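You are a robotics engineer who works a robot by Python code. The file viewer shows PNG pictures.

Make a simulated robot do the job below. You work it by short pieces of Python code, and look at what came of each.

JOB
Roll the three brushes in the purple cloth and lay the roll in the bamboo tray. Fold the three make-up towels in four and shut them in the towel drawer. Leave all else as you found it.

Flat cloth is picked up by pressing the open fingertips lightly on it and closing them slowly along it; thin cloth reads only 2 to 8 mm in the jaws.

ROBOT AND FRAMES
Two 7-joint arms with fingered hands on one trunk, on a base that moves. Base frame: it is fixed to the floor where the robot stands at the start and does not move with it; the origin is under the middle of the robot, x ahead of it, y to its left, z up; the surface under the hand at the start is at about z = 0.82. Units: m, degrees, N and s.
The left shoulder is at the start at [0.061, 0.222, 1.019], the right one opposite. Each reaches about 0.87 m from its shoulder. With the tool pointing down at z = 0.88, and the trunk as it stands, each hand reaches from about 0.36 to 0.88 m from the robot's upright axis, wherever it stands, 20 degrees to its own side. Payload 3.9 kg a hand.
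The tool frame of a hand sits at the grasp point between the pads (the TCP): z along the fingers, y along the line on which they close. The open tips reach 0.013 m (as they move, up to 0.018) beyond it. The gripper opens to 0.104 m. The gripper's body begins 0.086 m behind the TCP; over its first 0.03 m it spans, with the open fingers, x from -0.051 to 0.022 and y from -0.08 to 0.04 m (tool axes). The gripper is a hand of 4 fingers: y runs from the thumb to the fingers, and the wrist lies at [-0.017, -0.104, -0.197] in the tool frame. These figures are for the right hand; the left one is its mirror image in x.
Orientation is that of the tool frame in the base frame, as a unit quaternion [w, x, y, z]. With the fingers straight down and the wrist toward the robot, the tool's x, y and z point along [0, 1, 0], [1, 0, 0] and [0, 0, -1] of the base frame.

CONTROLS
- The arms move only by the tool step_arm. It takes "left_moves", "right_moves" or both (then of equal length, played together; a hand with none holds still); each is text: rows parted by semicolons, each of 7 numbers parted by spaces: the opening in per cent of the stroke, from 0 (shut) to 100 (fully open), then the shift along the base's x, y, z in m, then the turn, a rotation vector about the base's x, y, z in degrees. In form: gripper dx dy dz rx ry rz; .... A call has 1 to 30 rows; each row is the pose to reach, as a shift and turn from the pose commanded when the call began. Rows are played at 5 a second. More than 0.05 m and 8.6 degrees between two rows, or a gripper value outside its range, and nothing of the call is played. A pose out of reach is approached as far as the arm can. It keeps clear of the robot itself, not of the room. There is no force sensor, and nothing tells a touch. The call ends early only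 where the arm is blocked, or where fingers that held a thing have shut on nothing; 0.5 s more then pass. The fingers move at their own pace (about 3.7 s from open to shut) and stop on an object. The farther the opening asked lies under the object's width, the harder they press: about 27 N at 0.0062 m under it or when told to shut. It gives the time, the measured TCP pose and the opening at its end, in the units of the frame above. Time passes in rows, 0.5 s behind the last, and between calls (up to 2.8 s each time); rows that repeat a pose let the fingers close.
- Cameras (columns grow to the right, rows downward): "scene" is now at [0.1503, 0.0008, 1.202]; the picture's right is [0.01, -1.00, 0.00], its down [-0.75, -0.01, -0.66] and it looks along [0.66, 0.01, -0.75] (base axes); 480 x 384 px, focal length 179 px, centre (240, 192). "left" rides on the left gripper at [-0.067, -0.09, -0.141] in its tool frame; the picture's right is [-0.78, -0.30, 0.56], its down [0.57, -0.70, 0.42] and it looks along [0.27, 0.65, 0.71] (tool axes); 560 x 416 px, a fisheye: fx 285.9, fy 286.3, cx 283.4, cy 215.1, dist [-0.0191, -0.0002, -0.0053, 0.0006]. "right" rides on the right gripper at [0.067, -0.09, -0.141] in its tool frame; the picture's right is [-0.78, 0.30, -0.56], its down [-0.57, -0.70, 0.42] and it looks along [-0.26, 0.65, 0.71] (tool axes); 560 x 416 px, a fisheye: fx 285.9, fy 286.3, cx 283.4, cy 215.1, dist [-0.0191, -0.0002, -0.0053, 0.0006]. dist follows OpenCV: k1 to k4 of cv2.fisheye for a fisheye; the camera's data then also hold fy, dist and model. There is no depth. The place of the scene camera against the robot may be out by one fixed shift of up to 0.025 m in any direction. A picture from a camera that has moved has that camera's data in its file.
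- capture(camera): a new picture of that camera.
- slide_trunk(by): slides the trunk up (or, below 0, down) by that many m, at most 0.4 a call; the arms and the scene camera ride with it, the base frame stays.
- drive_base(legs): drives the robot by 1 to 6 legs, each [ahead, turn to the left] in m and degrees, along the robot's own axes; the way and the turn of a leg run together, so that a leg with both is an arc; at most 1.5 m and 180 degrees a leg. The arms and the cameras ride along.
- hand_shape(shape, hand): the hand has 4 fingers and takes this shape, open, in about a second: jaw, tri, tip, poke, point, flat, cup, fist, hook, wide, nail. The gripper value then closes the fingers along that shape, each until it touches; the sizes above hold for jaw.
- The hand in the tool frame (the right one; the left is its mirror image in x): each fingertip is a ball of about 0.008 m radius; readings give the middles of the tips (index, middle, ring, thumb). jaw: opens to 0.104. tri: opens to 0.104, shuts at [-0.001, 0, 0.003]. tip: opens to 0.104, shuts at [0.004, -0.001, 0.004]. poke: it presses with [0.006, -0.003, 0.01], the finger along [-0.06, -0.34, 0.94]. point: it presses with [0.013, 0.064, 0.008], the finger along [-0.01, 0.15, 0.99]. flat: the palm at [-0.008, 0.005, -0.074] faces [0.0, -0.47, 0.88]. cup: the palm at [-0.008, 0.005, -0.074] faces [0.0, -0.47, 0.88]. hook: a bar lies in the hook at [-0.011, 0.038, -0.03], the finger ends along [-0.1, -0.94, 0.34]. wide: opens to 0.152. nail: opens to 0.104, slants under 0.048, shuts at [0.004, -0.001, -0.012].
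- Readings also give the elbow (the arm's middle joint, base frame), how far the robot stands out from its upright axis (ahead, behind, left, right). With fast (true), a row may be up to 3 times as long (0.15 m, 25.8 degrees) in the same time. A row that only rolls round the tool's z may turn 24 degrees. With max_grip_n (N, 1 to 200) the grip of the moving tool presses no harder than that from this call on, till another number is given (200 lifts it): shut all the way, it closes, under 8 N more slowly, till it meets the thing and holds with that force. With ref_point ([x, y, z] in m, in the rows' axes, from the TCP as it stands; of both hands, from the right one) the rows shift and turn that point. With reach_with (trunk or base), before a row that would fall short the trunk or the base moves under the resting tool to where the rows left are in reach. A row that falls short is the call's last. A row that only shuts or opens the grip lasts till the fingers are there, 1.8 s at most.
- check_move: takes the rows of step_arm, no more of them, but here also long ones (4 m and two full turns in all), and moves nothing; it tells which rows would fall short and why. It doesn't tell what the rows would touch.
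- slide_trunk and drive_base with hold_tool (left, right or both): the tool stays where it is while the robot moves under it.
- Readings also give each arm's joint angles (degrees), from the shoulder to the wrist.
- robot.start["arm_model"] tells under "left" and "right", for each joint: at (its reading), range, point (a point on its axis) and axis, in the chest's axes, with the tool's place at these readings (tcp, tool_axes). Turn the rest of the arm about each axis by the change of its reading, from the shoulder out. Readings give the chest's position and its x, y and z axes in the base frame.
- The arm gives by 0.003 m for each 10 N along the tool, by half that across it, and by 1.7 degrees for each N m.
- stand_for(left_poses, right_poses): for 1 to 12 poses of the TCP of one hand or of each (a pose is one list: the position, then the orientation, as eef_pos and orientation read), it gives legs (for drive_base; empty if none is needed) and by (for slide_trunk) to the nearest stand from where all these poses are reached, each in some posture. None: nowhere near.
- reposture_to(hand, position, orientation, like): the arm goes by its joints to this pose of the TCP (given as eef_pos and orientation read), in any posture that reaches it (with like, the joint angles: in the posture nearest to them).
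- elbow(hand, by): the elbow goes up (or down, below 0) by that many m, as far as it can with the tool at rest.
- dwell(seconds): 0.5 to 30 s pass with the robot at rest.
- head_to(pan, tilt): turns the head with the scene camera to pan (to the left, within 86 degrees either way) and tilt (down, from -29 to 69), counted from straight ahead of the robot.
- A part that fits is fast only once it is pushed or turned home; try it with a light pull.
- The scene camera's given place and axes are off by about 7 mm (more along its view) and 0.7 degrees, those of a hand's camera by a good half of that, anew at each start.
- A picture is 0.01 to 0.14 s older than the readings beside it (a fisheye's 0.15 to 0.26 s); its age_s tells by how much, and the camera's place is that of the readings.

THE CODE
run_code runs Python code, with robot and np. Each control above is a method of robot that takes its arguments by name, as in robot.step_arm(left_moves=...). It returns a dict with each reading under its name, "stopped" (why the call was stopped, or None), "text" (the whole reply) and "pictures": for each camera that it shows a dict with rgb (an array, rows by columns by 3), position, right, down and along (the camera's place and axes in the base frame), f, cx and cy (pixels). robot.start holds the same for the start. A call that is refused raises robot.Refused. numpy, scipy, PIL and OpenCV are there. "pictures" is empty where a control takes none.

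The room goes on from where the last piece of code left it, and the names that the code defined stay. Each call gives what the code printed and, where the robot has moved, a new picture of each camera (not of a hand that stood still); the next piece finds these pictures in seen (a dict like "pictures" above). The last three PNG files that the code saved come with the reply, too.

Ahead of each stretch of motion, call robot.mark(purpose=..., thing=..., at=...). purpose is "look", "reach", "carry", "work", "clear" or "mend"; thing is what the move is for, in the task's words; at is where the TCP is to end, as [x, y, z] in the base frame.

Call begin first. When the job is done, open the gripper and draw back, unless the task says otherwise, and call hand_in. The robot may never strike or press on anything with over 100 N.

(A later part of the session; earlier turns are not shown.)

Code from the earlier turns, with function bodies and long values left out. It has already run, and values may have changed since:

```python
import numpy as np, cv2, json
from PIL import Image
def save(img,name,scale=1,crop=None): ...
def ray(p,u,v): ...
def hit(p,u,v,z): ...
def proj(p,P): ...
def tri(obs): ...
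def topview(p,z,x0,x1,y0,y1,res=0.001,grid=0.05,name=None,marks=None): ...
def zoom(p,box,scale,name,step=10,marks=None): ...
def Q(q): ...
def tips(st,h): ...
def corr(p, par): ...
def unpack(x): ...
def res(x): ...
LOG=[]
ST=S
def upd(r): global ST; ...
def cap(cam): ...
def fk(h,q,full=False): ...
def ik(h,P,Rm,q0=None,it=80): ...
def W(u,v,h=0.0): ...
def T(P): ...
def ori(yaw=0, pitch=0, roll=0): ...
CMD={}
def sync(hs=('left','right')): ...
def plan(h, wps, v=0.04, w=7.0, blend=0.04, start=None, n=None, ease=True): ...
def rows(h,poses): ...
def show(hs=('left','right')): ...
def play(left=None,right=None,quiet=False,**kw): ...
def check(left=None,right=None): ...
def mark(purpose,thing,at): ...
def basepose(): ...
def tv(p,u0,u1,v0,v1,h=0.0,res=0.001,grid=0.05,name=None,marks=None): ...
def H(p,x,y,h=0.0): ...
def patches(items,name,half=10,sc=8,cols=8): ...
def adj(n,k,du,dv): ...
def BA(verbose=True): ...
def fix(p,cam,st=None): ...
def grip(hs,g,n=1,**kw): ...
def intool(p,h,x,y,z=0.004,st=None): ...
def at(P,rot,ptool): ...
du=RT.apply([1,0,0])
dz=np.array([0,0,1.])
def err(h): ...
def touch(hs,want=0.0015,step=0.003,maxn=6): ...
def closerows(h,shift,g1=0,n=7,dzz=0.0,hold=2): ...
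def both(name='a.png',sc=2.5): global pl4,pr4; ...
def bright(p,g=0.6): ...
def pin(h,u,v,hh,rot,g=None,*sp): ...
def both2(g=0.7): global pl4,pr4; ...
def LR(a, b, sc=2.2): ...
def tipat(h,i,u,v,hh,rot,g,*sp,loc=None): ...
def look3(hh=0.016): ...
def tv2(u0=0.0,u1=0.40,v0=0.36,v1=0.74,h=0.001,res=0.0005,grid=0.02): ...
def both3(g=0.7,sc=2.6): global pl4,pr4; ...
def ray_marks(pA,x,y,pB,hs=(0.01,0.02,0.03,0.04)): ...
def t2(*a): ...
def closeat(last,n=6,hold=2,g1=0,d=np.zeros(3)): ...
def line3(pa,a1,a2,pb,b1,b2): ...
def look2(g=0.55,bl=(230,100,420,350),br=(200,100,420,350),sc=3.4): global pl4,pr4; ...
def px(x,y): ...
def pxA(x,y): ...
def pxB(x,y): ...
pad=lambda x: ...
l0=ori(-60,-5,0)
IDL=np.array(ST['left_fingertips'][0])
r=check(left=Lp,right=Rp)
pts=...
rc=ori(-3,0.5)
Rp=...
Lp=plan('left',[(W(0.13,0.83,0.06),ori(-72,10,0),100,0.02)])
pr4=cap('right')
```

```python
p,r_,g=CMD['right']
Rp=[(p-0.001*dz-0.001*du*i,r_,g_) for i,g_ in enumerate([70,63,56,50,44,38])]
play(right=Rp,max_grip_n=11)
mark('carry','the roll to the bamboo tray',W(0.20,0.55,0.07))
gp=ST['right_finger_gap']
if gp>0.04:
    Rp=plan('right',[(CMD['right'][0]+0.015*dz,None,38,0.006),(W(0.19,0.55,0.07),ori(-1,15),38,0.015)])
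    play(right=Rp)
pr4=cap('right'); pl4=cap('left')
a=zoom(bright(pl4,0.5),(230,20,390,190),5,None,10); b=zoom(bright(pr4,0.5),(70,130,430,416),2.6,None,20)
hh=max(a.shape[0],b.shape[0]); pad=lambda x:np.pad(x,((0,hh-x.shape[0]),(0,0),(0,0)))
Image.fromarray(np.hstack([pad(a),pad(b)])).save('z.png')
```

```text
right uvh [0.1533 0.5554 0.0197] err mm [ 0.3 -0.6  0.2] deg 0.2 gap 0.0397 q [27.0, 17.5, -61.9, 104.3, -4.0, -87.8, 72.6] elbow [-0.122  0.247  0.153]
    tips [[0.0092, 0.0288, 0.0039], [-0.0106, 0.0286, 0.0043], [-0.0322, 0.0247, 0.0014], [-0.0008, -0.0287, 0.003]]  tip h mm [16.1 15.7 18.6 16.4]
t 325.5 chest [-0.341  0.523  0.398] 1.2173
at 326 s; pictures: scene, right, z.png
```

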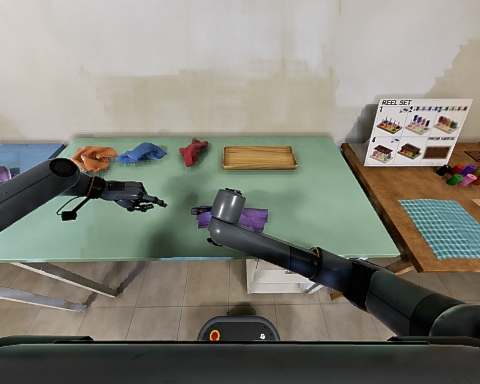

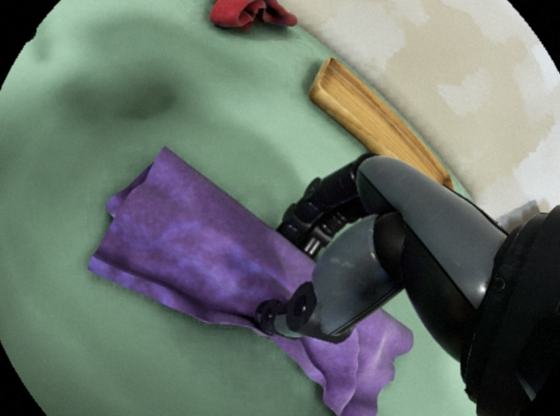

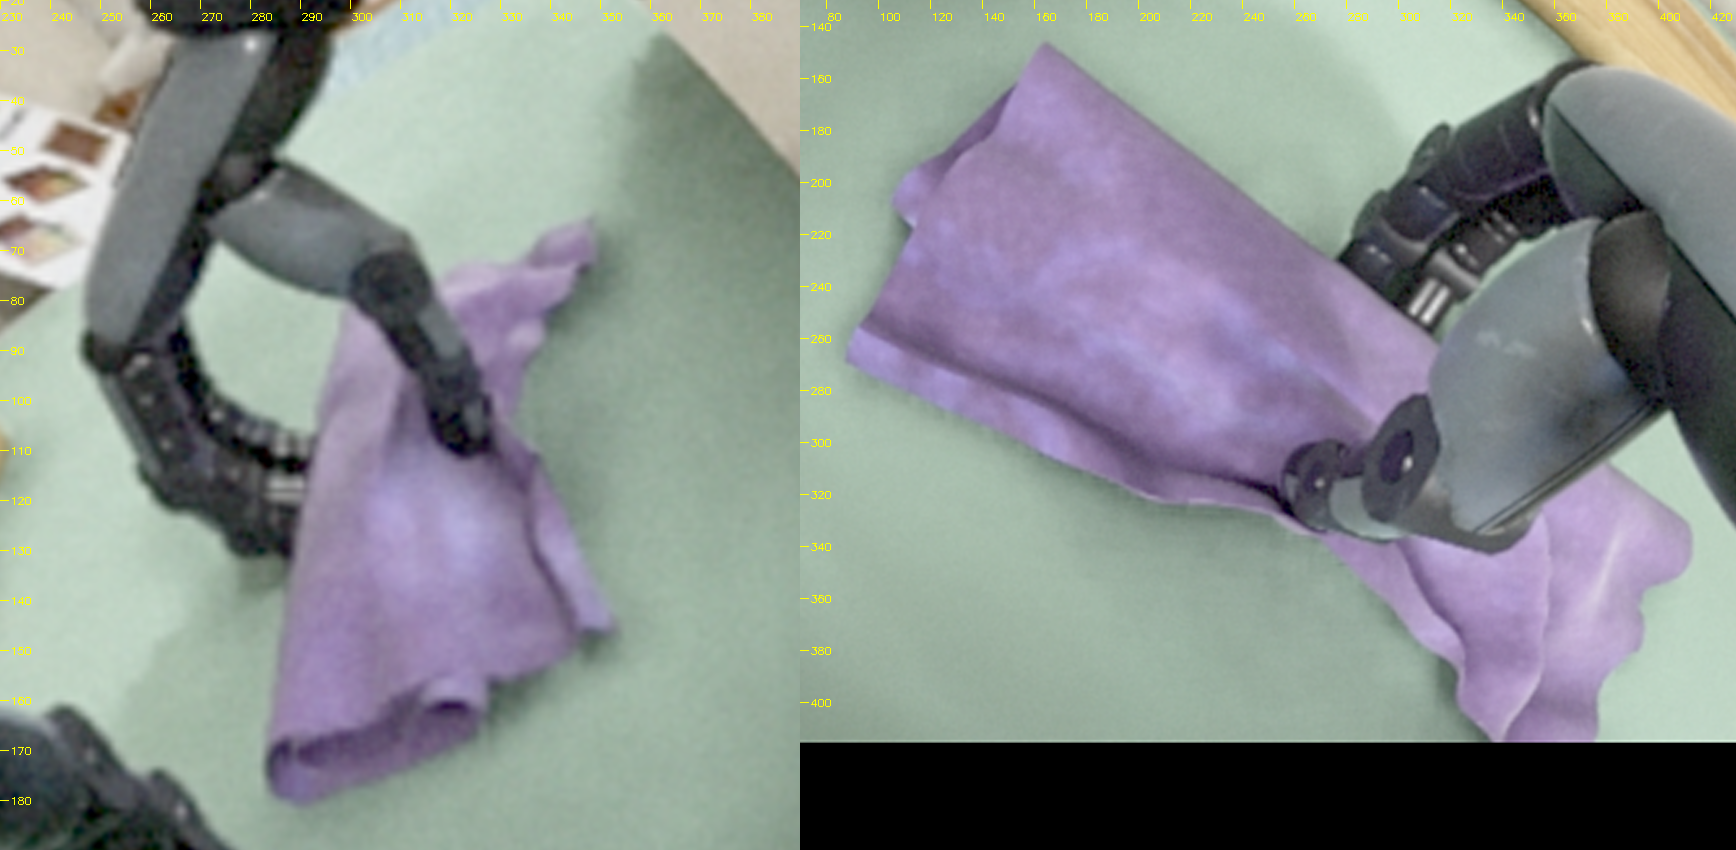

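```python
p,r_,g=CMD['right']
play(right=[(p,r_,32),(p,r_,26),(p,r_,20)],max_grip_n=11)
def lookR(bl=(230,20,390,190),br=(70,130,430,416),sl=5,sr=2.6):
    global pl4,pr4
    pr4=cap('right'); pl4=cap('left')
    a=zoom(bright(pl4,0.5),bl,sl,None,10); b=zoom(bright(pr4,0.5),br,sr,None,20)
    hh=max(a.shape[0],b.shape[0]); pad=lambda x:np.pad(x,((0,hh-x.shape[0]),(0,0),(0,0)))
    Image.fromarray(np.hstack([pad(a),pad(b)])).save('z.png')
lookR()
```

```text
right uvh [0.1533 0.5557 0.02  ] err mm [ 0.3 -0.3  0.5] deg 0.2 gap 0.0378 q [27.0, 17.4, -61.8, 104.3, -4.0, -87.8, 72.6] elbow [-0.122  0.247  0.153]
    tips [[0.0089, 0.0272, 0.0031], [-0.011, 0.0274, 0.0049], [-0.0316, 0.0257, 0.0004], [-0.0002, -0.0304, 0.0033]]  tip h mm [17.1 15.3 19.8 16.4]
t 326.6 chest [-0.341  0.523  0.398] 1.2173
at 328 s; pictures: scene, z.png
```

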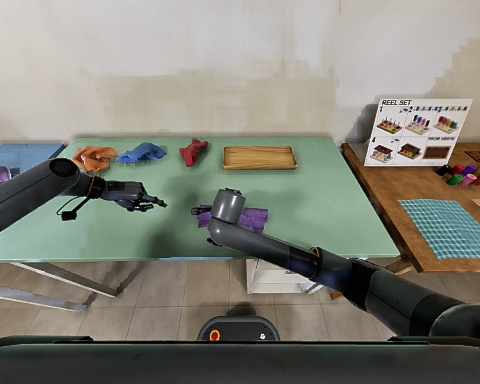

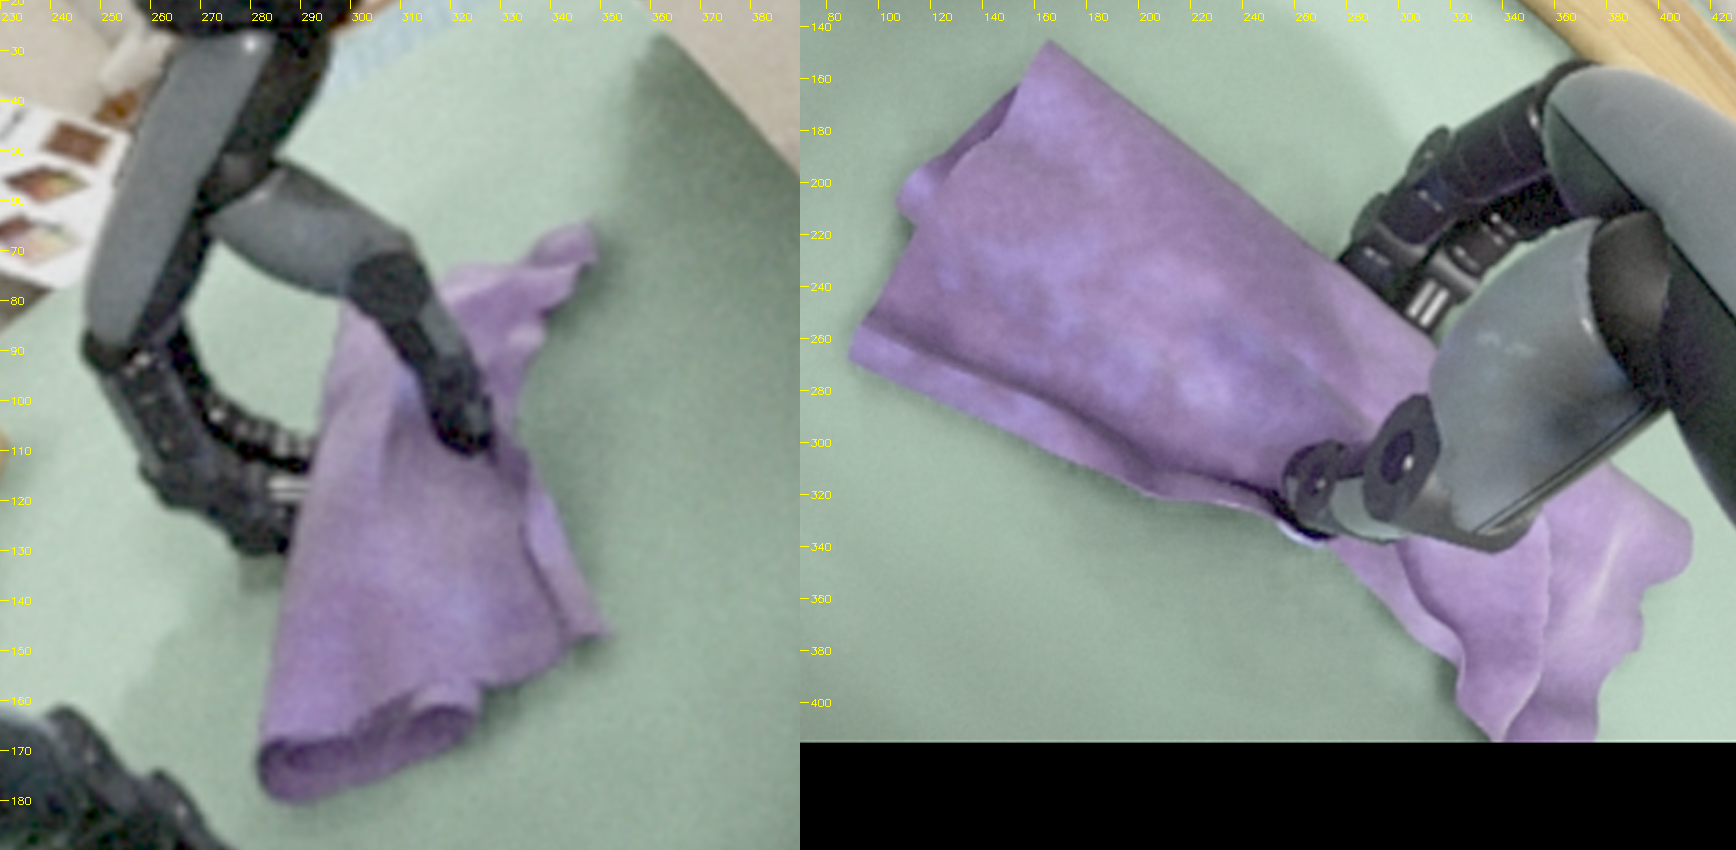

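```python
mark('carry','the roll to the bamboo tray',W(0.21,0.55,0.085))
Rp=plan('right',[(CMD['right'][0]+0.015*dz,None,20,0.006),(W(0.21,0.55,0.085),ori(0,35),20,0.015)])
play(right=Rp)
lookR(bl=(190,0,370,190),br=(70,100,470,416),sl=4.6,sr=2.4)
```

```text
right uvh [0.2103 0.5496 0.085 ] err mm [ 0.3 -0.4  0. ] deg 0.2 gap 0.0365 q [30.0, 25.4, -70.4, 102.5, -36.2, -74.9, 88.3] elbow [-0.112  0.212  0.17 ]
    tips [[0.0095, 0.0271, 0.0036], [-0.011, 0.0254, 0.0037], [-0.0305, 0.0219, 0.0], [-0.0018, -0.0289, 0.0024]]  tip h mm [97.6 96.5 97.6 66.5]
t 331.1 chest [-0.341  0.524  0.398] 1.2175
at 333 s; pictures: scene, right, z.png
```

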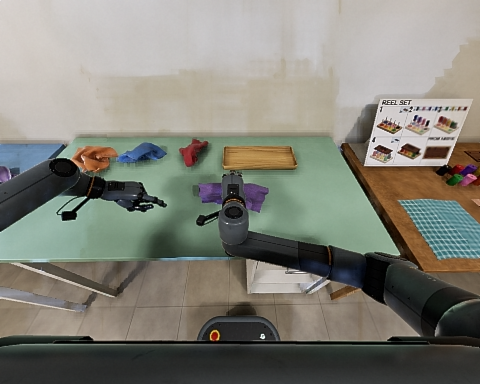

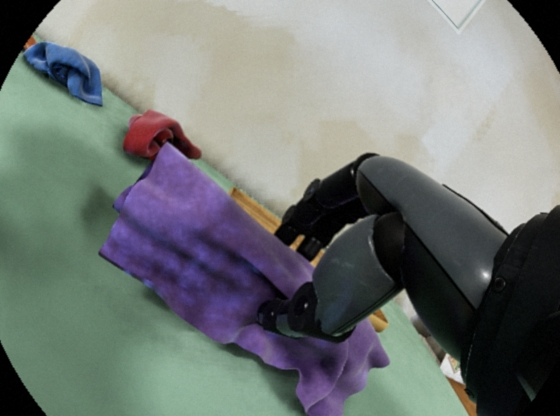

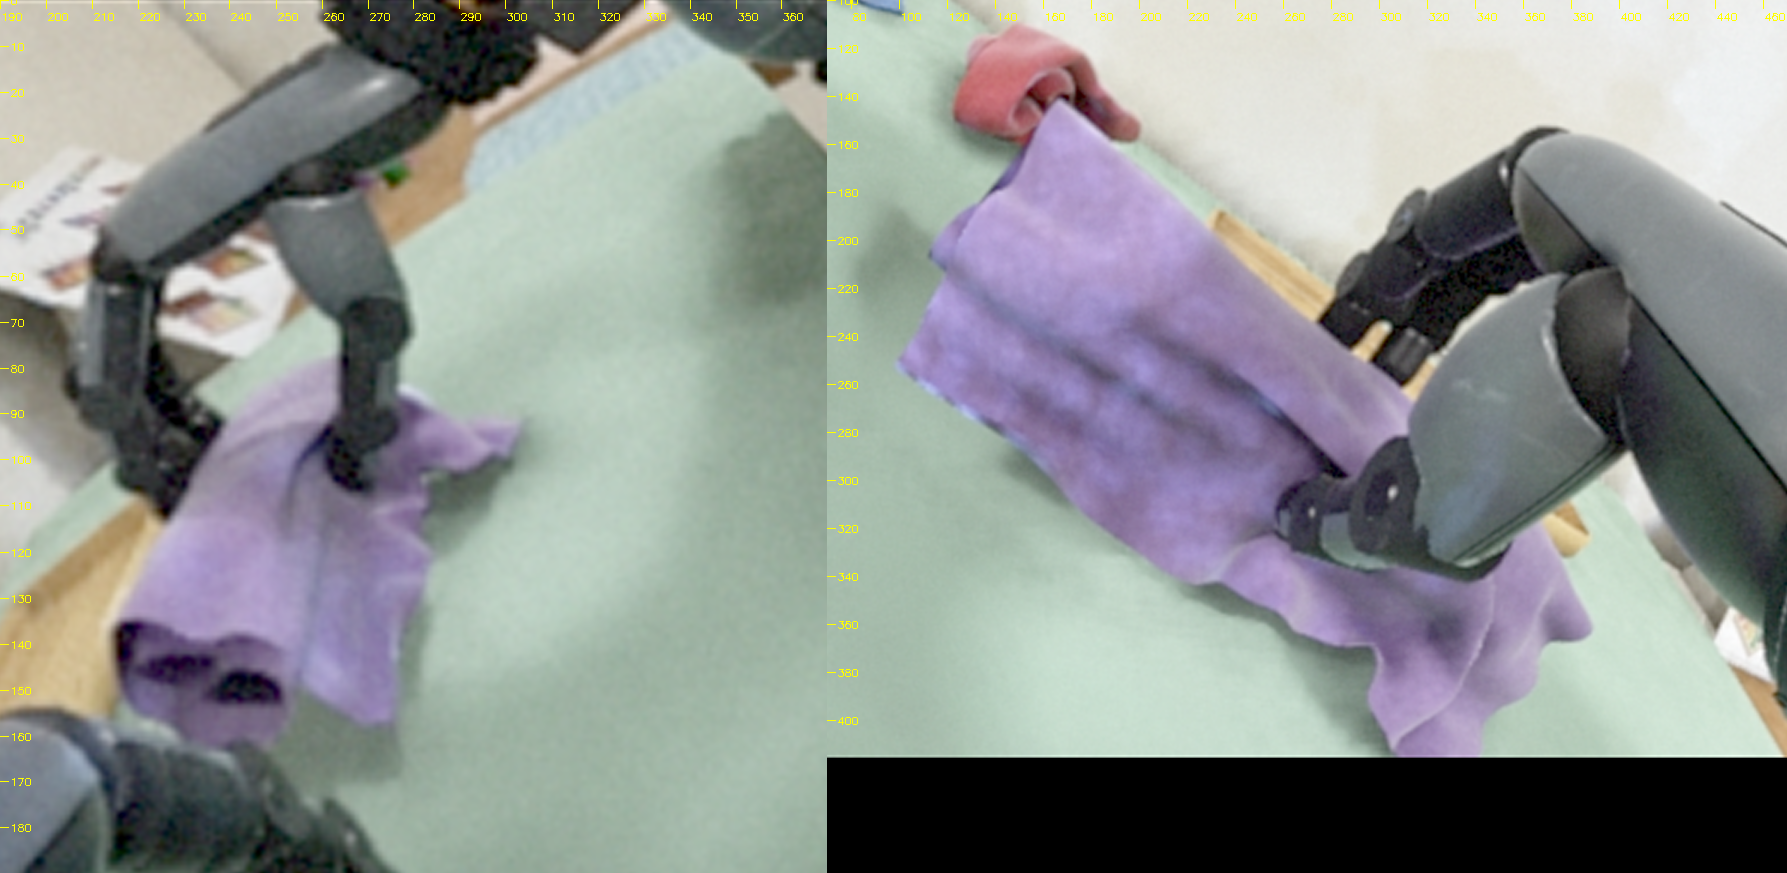

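```python
print('L corner',t2((pl4,274,157),(pr4,99,251)))
print('L far fold',t2((pl4,215,136),(pr4,165,141)))
print('L near loop',t2((pl4,253,153),(pr4,112,206)))
print('mid',t2((pl4,283,121),(pr4,222,342)),t2((pl4,283,109),(pr4,268,366)),t2((pl4,292,102),(pr4,292,392)))
ps=cap('scene'); zoom(bright(ps,0.7),(185,135,315,225),10,'z3.png',10)
print(T(tips(ST,'right')).round(4))
for nm,(x,y) in {'NL':(222.5,168),'NR':(297.5,168.5),'FL':(224,146),'FR':(292,146)}.items(): print(nm,H(ps,x,y,0.028).round(3))
```

```text
L corner (array([0.1795, 0.6509, 0.0378]), array([[-3.4, -0.8],
       [-4.2,  5.7]]))
L far fold (array([0.2104, 0.6551, 0.1037]), array([[-2.6, -1.7],
       [-4.3,  4.7]]))
L near loop (array([0.1907, 0.6583, 0.0607]), array([[-3.2, -1.1],
       [-4.3,  5.4]]))
mid (array([0.1776, 0.5616, 0.0319]), array([[-3.1, -0.7],
       [-3.8,  6. ]])) (array([0.1779, 0.5262, 0.0324]), array([[-1.9, -0.5],
       [-2.3,  3.9]])) (array([0.1684, 0.5019, 0.0256]), array([[-2.6, -0.5],
       [-2.8,  5.2]]))
[[0.2346 0.5591 0.0976]
 [0.2332 0.5386 0.0965]
 [0.2282 0.5191 0.0976]
 [0.188  0.5479 0.0665]]
NL [0.373 0.587 0.028]
NR [0.369 0.258 0.028]
FL [0.531 0.588 0.028]
FR [0.531 0.251 0.028]
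at 336 s; pictures: z3.png
```

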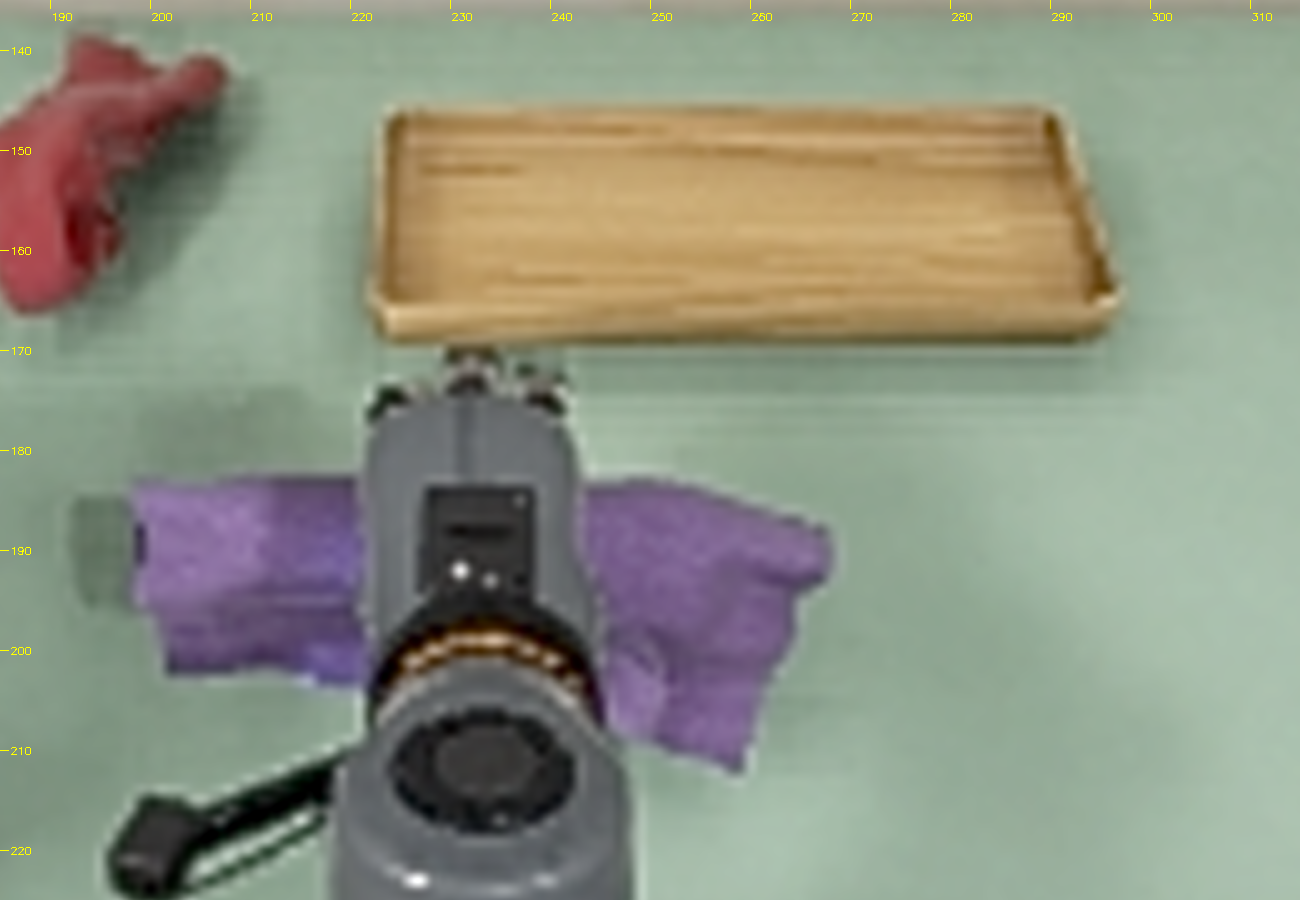

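```python
print(len(LOG),[ (i,c) for i,(c,p,s) in list(enumerate(LOG))[-75:] if c!='scene' and abs(s['time_s']-242.9)<0.5])
cands=[(c,p) for (c,p,s) in LOG if abs(s['time_s']-242.9)<0.5 and c!='scene']
pl5=fix([p for c,p in cands if c=='left'][0],'left'); pr5=fix([p for c,p in cands if c=='right'][0],'right')
a=zoom(bright(pl5,0.7),(235,60,345,165),7,None,10); b=zoom(bright(pr5,0.7),(200,60,310,165),7,None,10)
Image.fromarray(np.hstack([a,b])).save('z.png')
ims=[tv(p,0.34,0.60,0.2,0.64,h=0.026,res=0.0008,grid=0.02) for p in (pl5,pr5,ps)]
Image.fromarray(np.hstack(ims)).save('t0.png')
```

```text
156 [(99, 'left'), (100, 'right')]
at 336 s; pictures: z.png, t0.png
```

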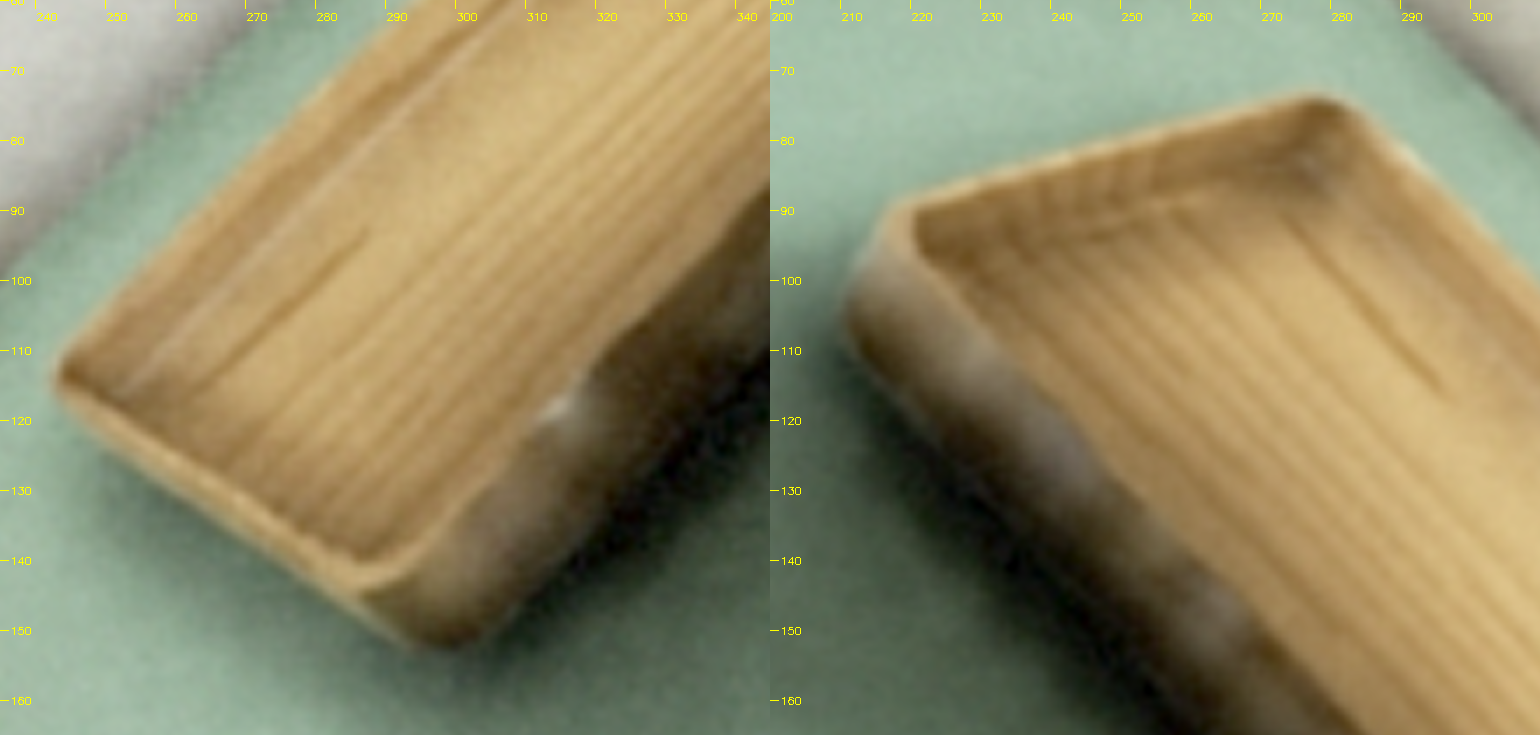

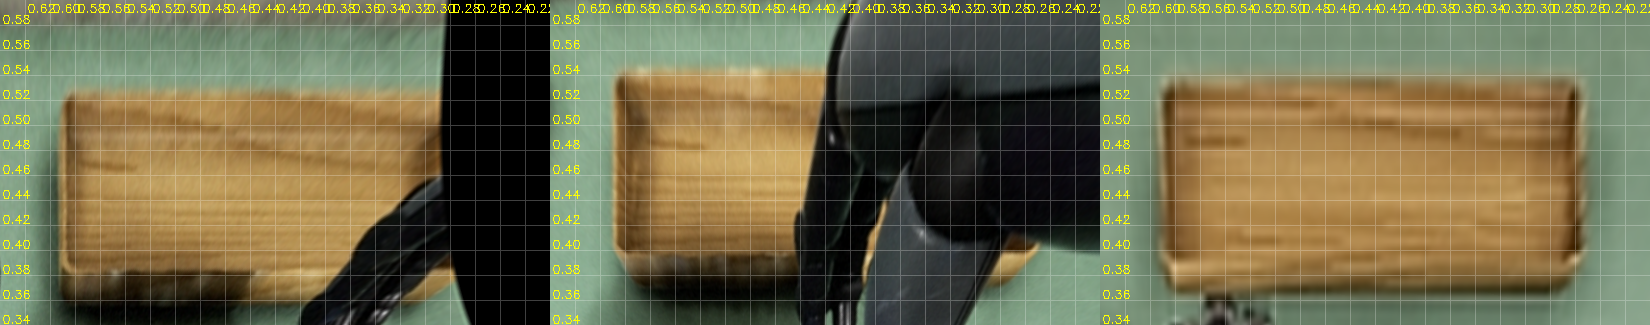

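```python
upd(robot.hand_shape(shape='jaw',hand='left')); CMD['left']=(CMD['left'][0],CMD['left'][1],100)
TH_=np.array(ST['right_fingertips'][3]); VT=0.436
mark('carry','the roll to the bamboo tray',W(0.455,0.4375,0.025))
Rp=plan('right',[tipat('right',3,0.33,0.48,0.105,ori(1,44),20,loc=TH_),tipat('right',3,0.46,VT,0.102,ori(1,50),20,loc=TH_),tipat('right',3,0.503,VT,0.074,ori(1,52),20,0.015,loc=TH_)],v=0.03)
Lp=plan('left',[(W(0.37,0.76,0.10),ori(-70,15),50)],n=len(Rp))
sw=[(0.487,0.054,52),(0.458,0.038,48),(0.437,0.030,32)]
Rs=plan('right',[tipat('right',3,u,VT,h,ori(1,pt),20,loc=TH_) for u,h,pt in sw],v=0.012,start=Rp[-1])
r=check(left=Lp,right=Rp+Rs+[tipat('right',3,0.427,VT,0.0255,ori(1,4),20,loc=TH_)])
if 'every row' in r['text']:
    play(left=Lp,right=Rp)
    lookR(bl=(170,40,400,260),br=(70,100,470,416),sl=3.6,sr=2.4)
```

```text
check: every row is in reach
left fingertips at the last pose, as now bent (base frame): [[0.873, 0.455, 0.931], [0.895, 0.458, 0.931], [0.917, 0.466, 0.933], [0.864, 0.57, 0.903]]
right fingertips at the last pose, as now bent (base frame): [[0.932, 0.186, 0.847], [0.929, 0.167, 0.847], [0.922, 0.148, 0.851], [0.877, 0.185, 0.844]]
left uvh [0.3704 0.7596 0.1003] err mm [ 0.4 -0.4  0.3] deg 0.1 gap 0.047 q [53.8, 40.9, -28.7, 48.6, 102.0, -72.3, -70.3] elbow [-0.015  0.879  0.304]
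    tips [[-0.0104, 0.031, 0.004], [0.0111, 0.0318, 0.0026], [0.0338, 0.034, 0.0002], [-0.0005, -0.0295, 0.0026]]  tip h mm [104.5 106.  108.8  90.2]
right uvh [0.5191 0.4385 0.0982] err mm [ 0.3  0.4 -0.1] deg 0.3 gap 0.0365 q [62.9, 10.1, -74.7, 12.7, -72.0, -28.7, 158.7] elbow [0.    0.323 0.273]
    tips [[0.0095, 0.0271, 0.0036], [-0.011, 0.0254, 0.0037], [-0.0305, 0.0219, 0.0], [-0.0018, -0.0289, 0.0024]]  tip h mm [117.4 116.  115.5  73.9]
t 340.4 chest [-0.341  0.524  0.398] 1.2173
at 341 s; pictures: scene, right, left, z.png
```

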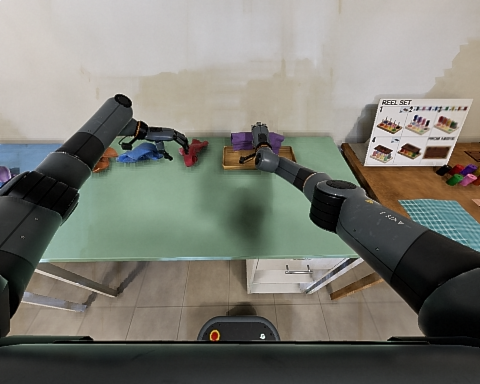

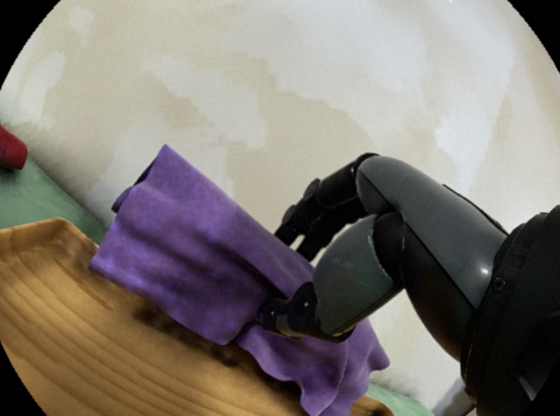

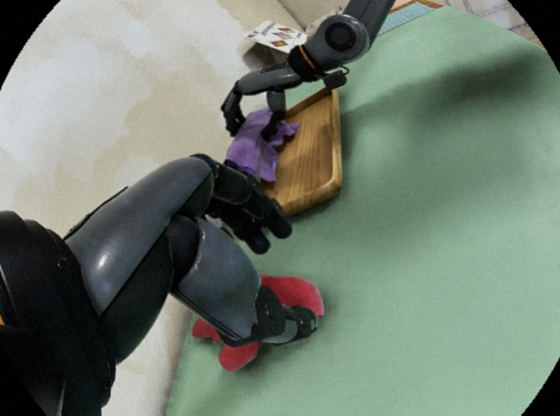

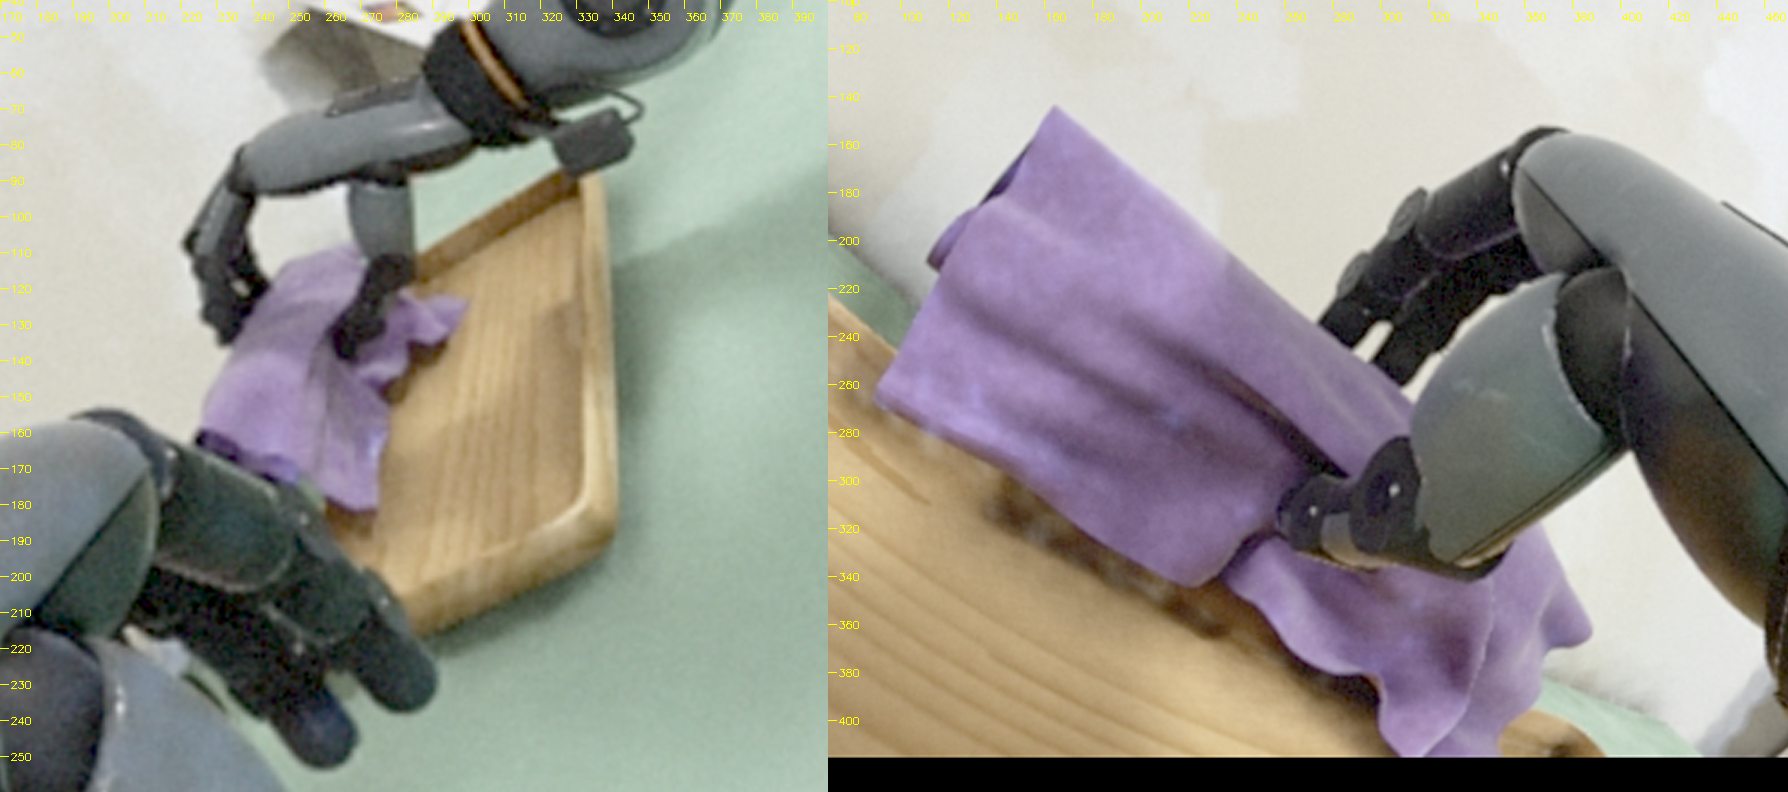

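```python
sw=[(0.497,0.062,52),(0.482,0.051,52),(0.458,0.040,48)]
Rs=plan('right',[tipat('right',3,u,VT,h,ori(1,pt),20,loc=TH_) for u,h,pt in sw],v=0.010)
play(right=Rs)
lookR(bl=(170,40,400,260),br=(40,100,470,416),sl=3.6,sr=2.3)
```

```text
right uvh [0.4756 0.4375 0.063 ] err mm [ 0.1 -0.6 -0.1] deg 0.4 gap 0.0365 q [52.0, 18.7, -66.2, 36.5, -62.2, -33.0, 135.6] elbow [-0.023  0.267  0.239]
    tips [[0.0095, 0.0271, 0.0036], [-0.011, 0.0254, 0.0037], [-0.0305, 0.0219, 0.0], [-0.0018, -0.0289, 0.0024]]  tip h mm [80.9 79.4 79.2 39.8]
t 342.9 chest [-0.341  0.524  0.398] 1.2173
at 343 s; pictures: scene, right, z.png
```

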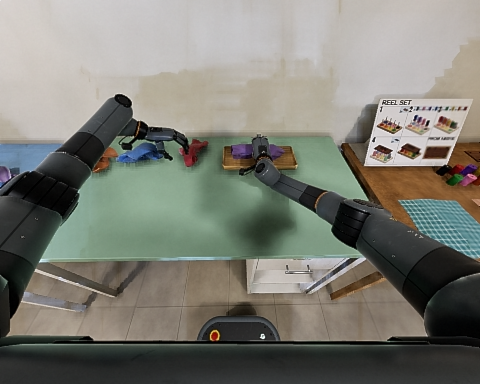

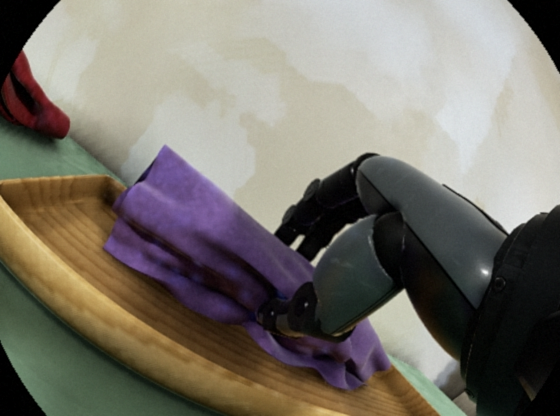

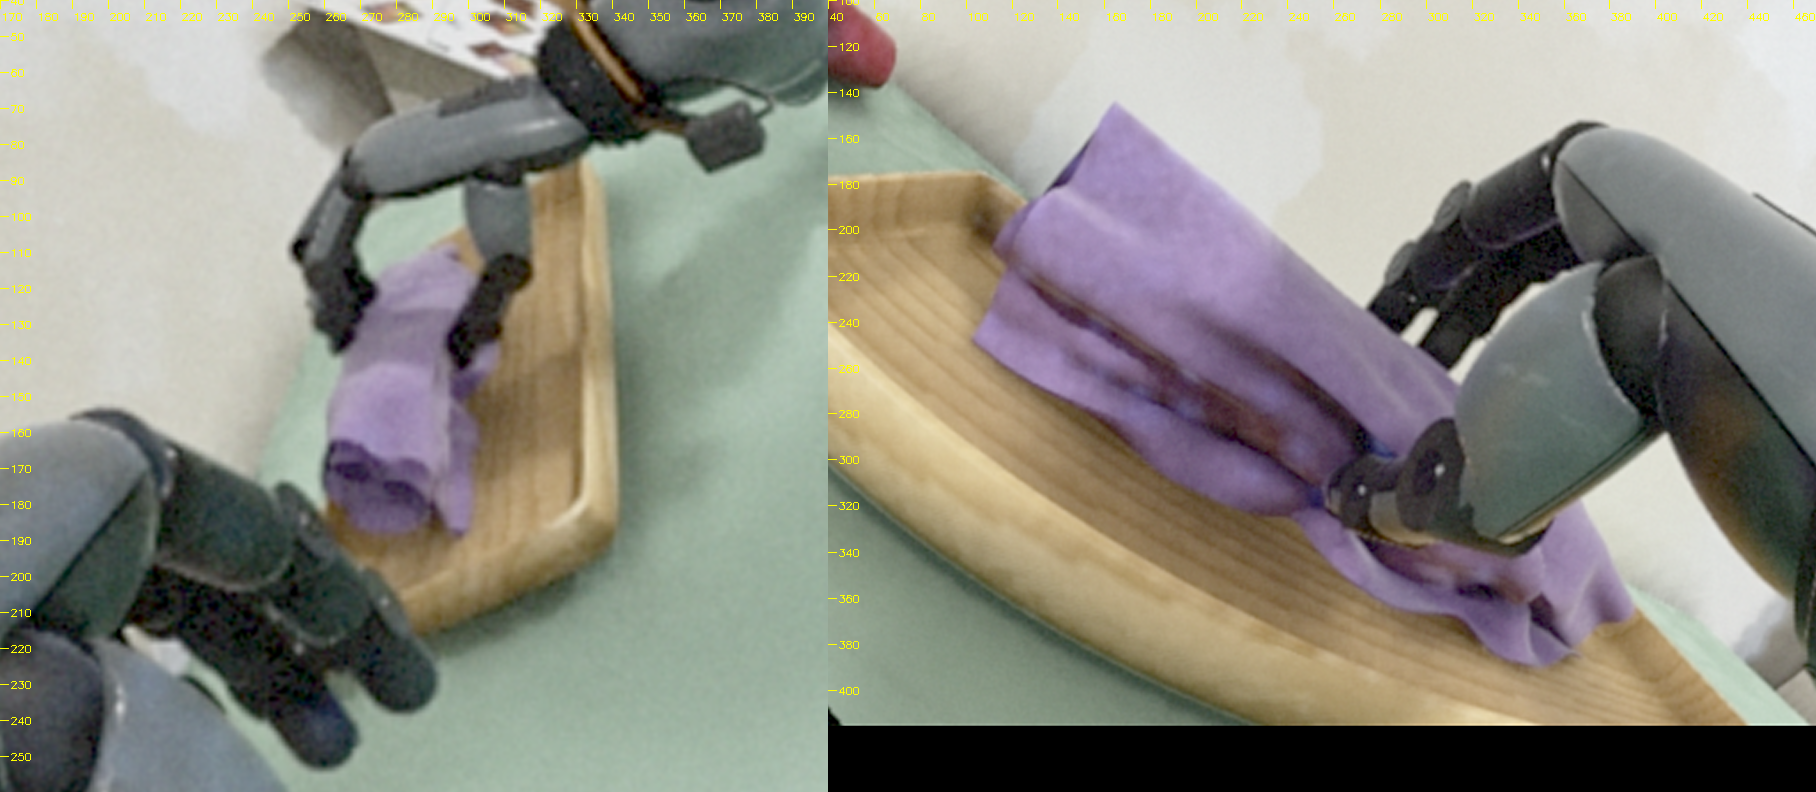

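```python
print('far-left rim',[H(pr4,106,177,h).round(3) for h in (0.028,0.032,0.036)],'near rim',[H(pr4,150,345,h).round(3) for h in (0.028,0.032,0.036)])
mark('carry','the roll to the bamboo tray',W(0.58,0.4375,0.10))
Rp=plan('right',[tipat('right',3,0.462,VT,0.075,ori(1,48),20,loc=TH_),tipat('right',3,0.478,VT,0.105,ori(1,46),20,loc=TH_)],v=0.02)
play(right=Rp,quiet=True)
r=upd(robot.drive_base(legs=[[0,20]],hold_tool='right')); print(r['stopped'],basepose())
gl,gr=CMD['left'][2],CMD['right'][2]; sync(); show()
Rp=plan('right',[tipat('right',3,0.55,VT,0.105,ori(1,46),20,loc=TH_),tipat('right',3,0.572,VT,0.075,ori(1,46),20,0.015,loc=TH_)],v=0.025)
r=check(right=Rp+[tipat('right',3,u,VT,h,ori(1,pt),20,loc=TH_) for u,h,pt in [(0.565,0.05,46),(0.52,0.048,46),(0.49,0.032,40),(0.44,0.027,5)]])
```

```text
far-left rim [array([0.545, 0.588, 0.028]), array([0.53 , 0.583, 0.032]), array([0.515, 0.577, 0.036])] near rim [array([0.392, 0.493, 0.028]), array([0.386, 0.493, 0.032]), array([0.381, 0.494, 0.036])]
None (np.float64(-0.3406966020118537), np.float64(0.52363254805023), np.float64(19.244985538711525))
left uvh [0.2457 0.9897 0.0999] err mm [0. 0. 0.] deg 0.0 gap 0.0508 q [53.4, 40.7, -27.9, 48.9, 101.4, -72.4, -70.4] elbow [-0.158  0.968  0.302]
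    tips [[-0.0102, 0.0334, 0.0038], [0.0105, 0.0346, 0.0037], [0.0338, 0.034, 0.0002], [-0.0005, -0.0333, 0.0029]]  tip h mm [104.9 105.4 108.7  88.4]
right uvh [0.4966 0.4386 0.1272] err mm [0. 0. 0.] deg 0.0 gap 0.0365 q [33.3, 51.8, -49.6, 73.1, -37.4, -40.6, 110.9] elbow [0.019 0.205 0.254]
    tips [[0.0095, 0.0271, 0.0036], [-0.011, 0.0254, 0.0037], [-0.0305, 0.0219, 0.0], [-0.0018, -0.0289, 0.0024]]  tip h mm [144.2 142.9 143.  104.7]
t 348.6 chest [-0.341  0.524  0.398] 1.2171
check: every row is in reach
right fingertips at the last pose, as now bent (base frame): [[0.945, 0.184, 0.849], [0.942, 0.165, 0.849], [0.935, 0.146, 0.853], [0.889, 0.183, 0.846]]
at 349 s; pictures: scene, right, left
```

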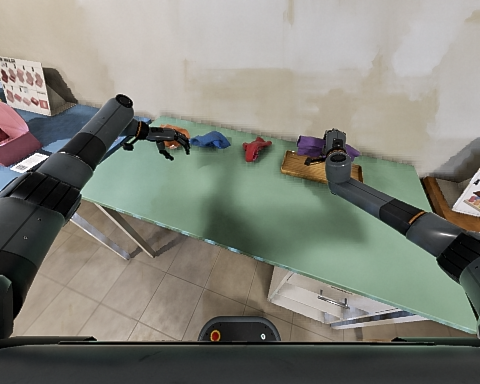

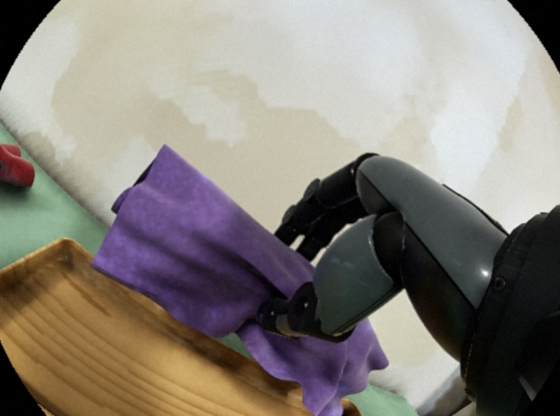

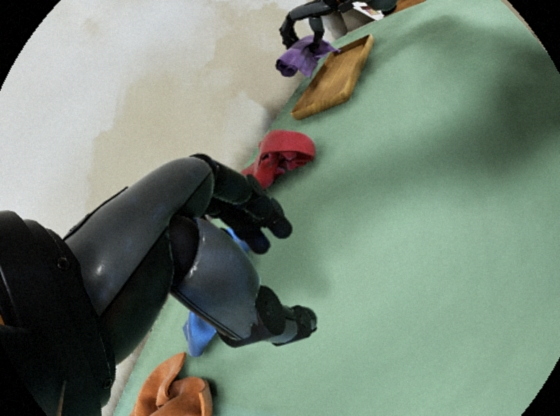

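```python
prB=pr4; pr4=cap('right'); pl4=cap('left'); ps=cap('scene')
print('corner',t2((prB,106,177),(pr4,68,237)))
print('back edge R',[H(pr4,x,y,0.006).round(3) for x,y in [(10,125),(50,172),(100,216),(380,398)]])
ims=[tv(p,0.34,0.72,0.2,0.84,h=0.0,res=0.0012,grid=0.04) for p in (pl4,pr4,ps)]
Image.fromarray(np.hstack(ims)).save('t0.png')
```

```text
corner (array([0.5481, 0.5893, 0.0273]), array([[-0.2, -0.1],
       [ 0.2,  0.1]]))
back edge R [array([0.69 , 0.854, 0.006]), array([0.677, 0.716, 0.006]), array([0.679, 0.612, 0.006]), array([0.619, 0.116, 0.006])]
at 349 s; pictures: t0.png
```

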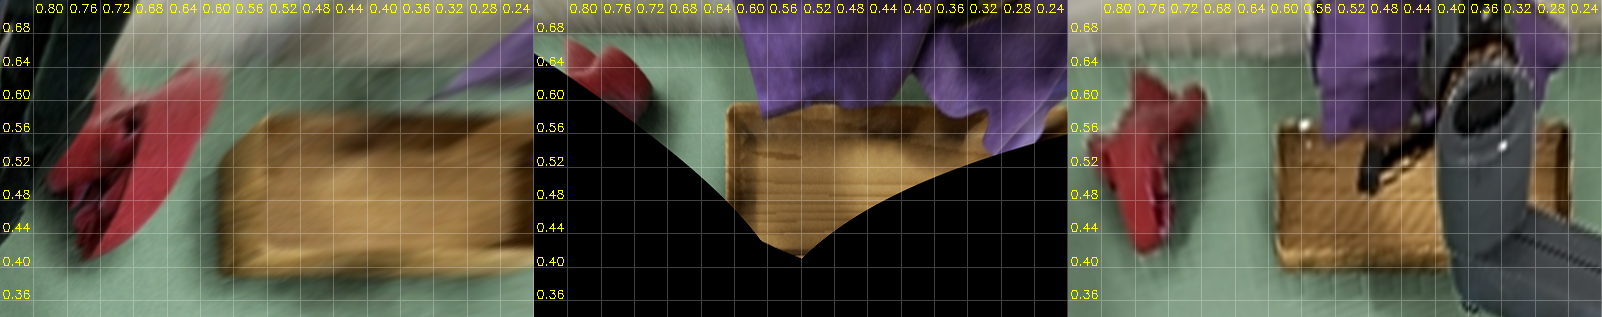

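```python
Rp=plan('right',[tipat('right',3,0.555,VT,0.105,ori(1,46),20,0.025,loc=TH_),tipat('right',3,0.581,VT,0.082,ori(1,46),20,0.018,loc=TH_),tipat('right',3,0.579,VT,0.056,ori(1,46),20,0.012,loc=TH_),
 tipat('right',3,0.558,VT,0.0465,ori(1,46),20,0.01,loc=TH_),tipat('right',3,0.532,VT,0.0455,ori(1,46),20,0.01,loc=TH_),tipat('right',3,0.514,VT,0.034,ori(1,45),20,0.008,loc=TH_),tipat('right',3,0.495,VT,0.029,ori(1,38),20,0.008,loc=TH_)])
play(right=Rp)
lookR(bl=(260,10,400,140),br=(40,100,470,416),sl=5.6,sr=2.3)
```

```text
right uvh [0.5157 0.4377 0.0494] err mm [-0.5 -0.4  0.7] deg 0.2 gap 0.0307 q [35.5, 41.5, -48.3, 55.5, -37.9, -31.5, 109.9] elbow [0.026 0.25  0.23 ]
    tips [[0.008, 0.0177, 0.0028], [-0.0121, 0.0287, 0.005], [-0.0305, 0.0219, 0.0], [0.0002, -0.022, 0.0029]]  tip h mm [58.1 63.2 62.9 33.5]
t 353.4 chest [-0.341  0.524  0.398] 1.2171
at 354 s; pictures: scene, right, z.png
```

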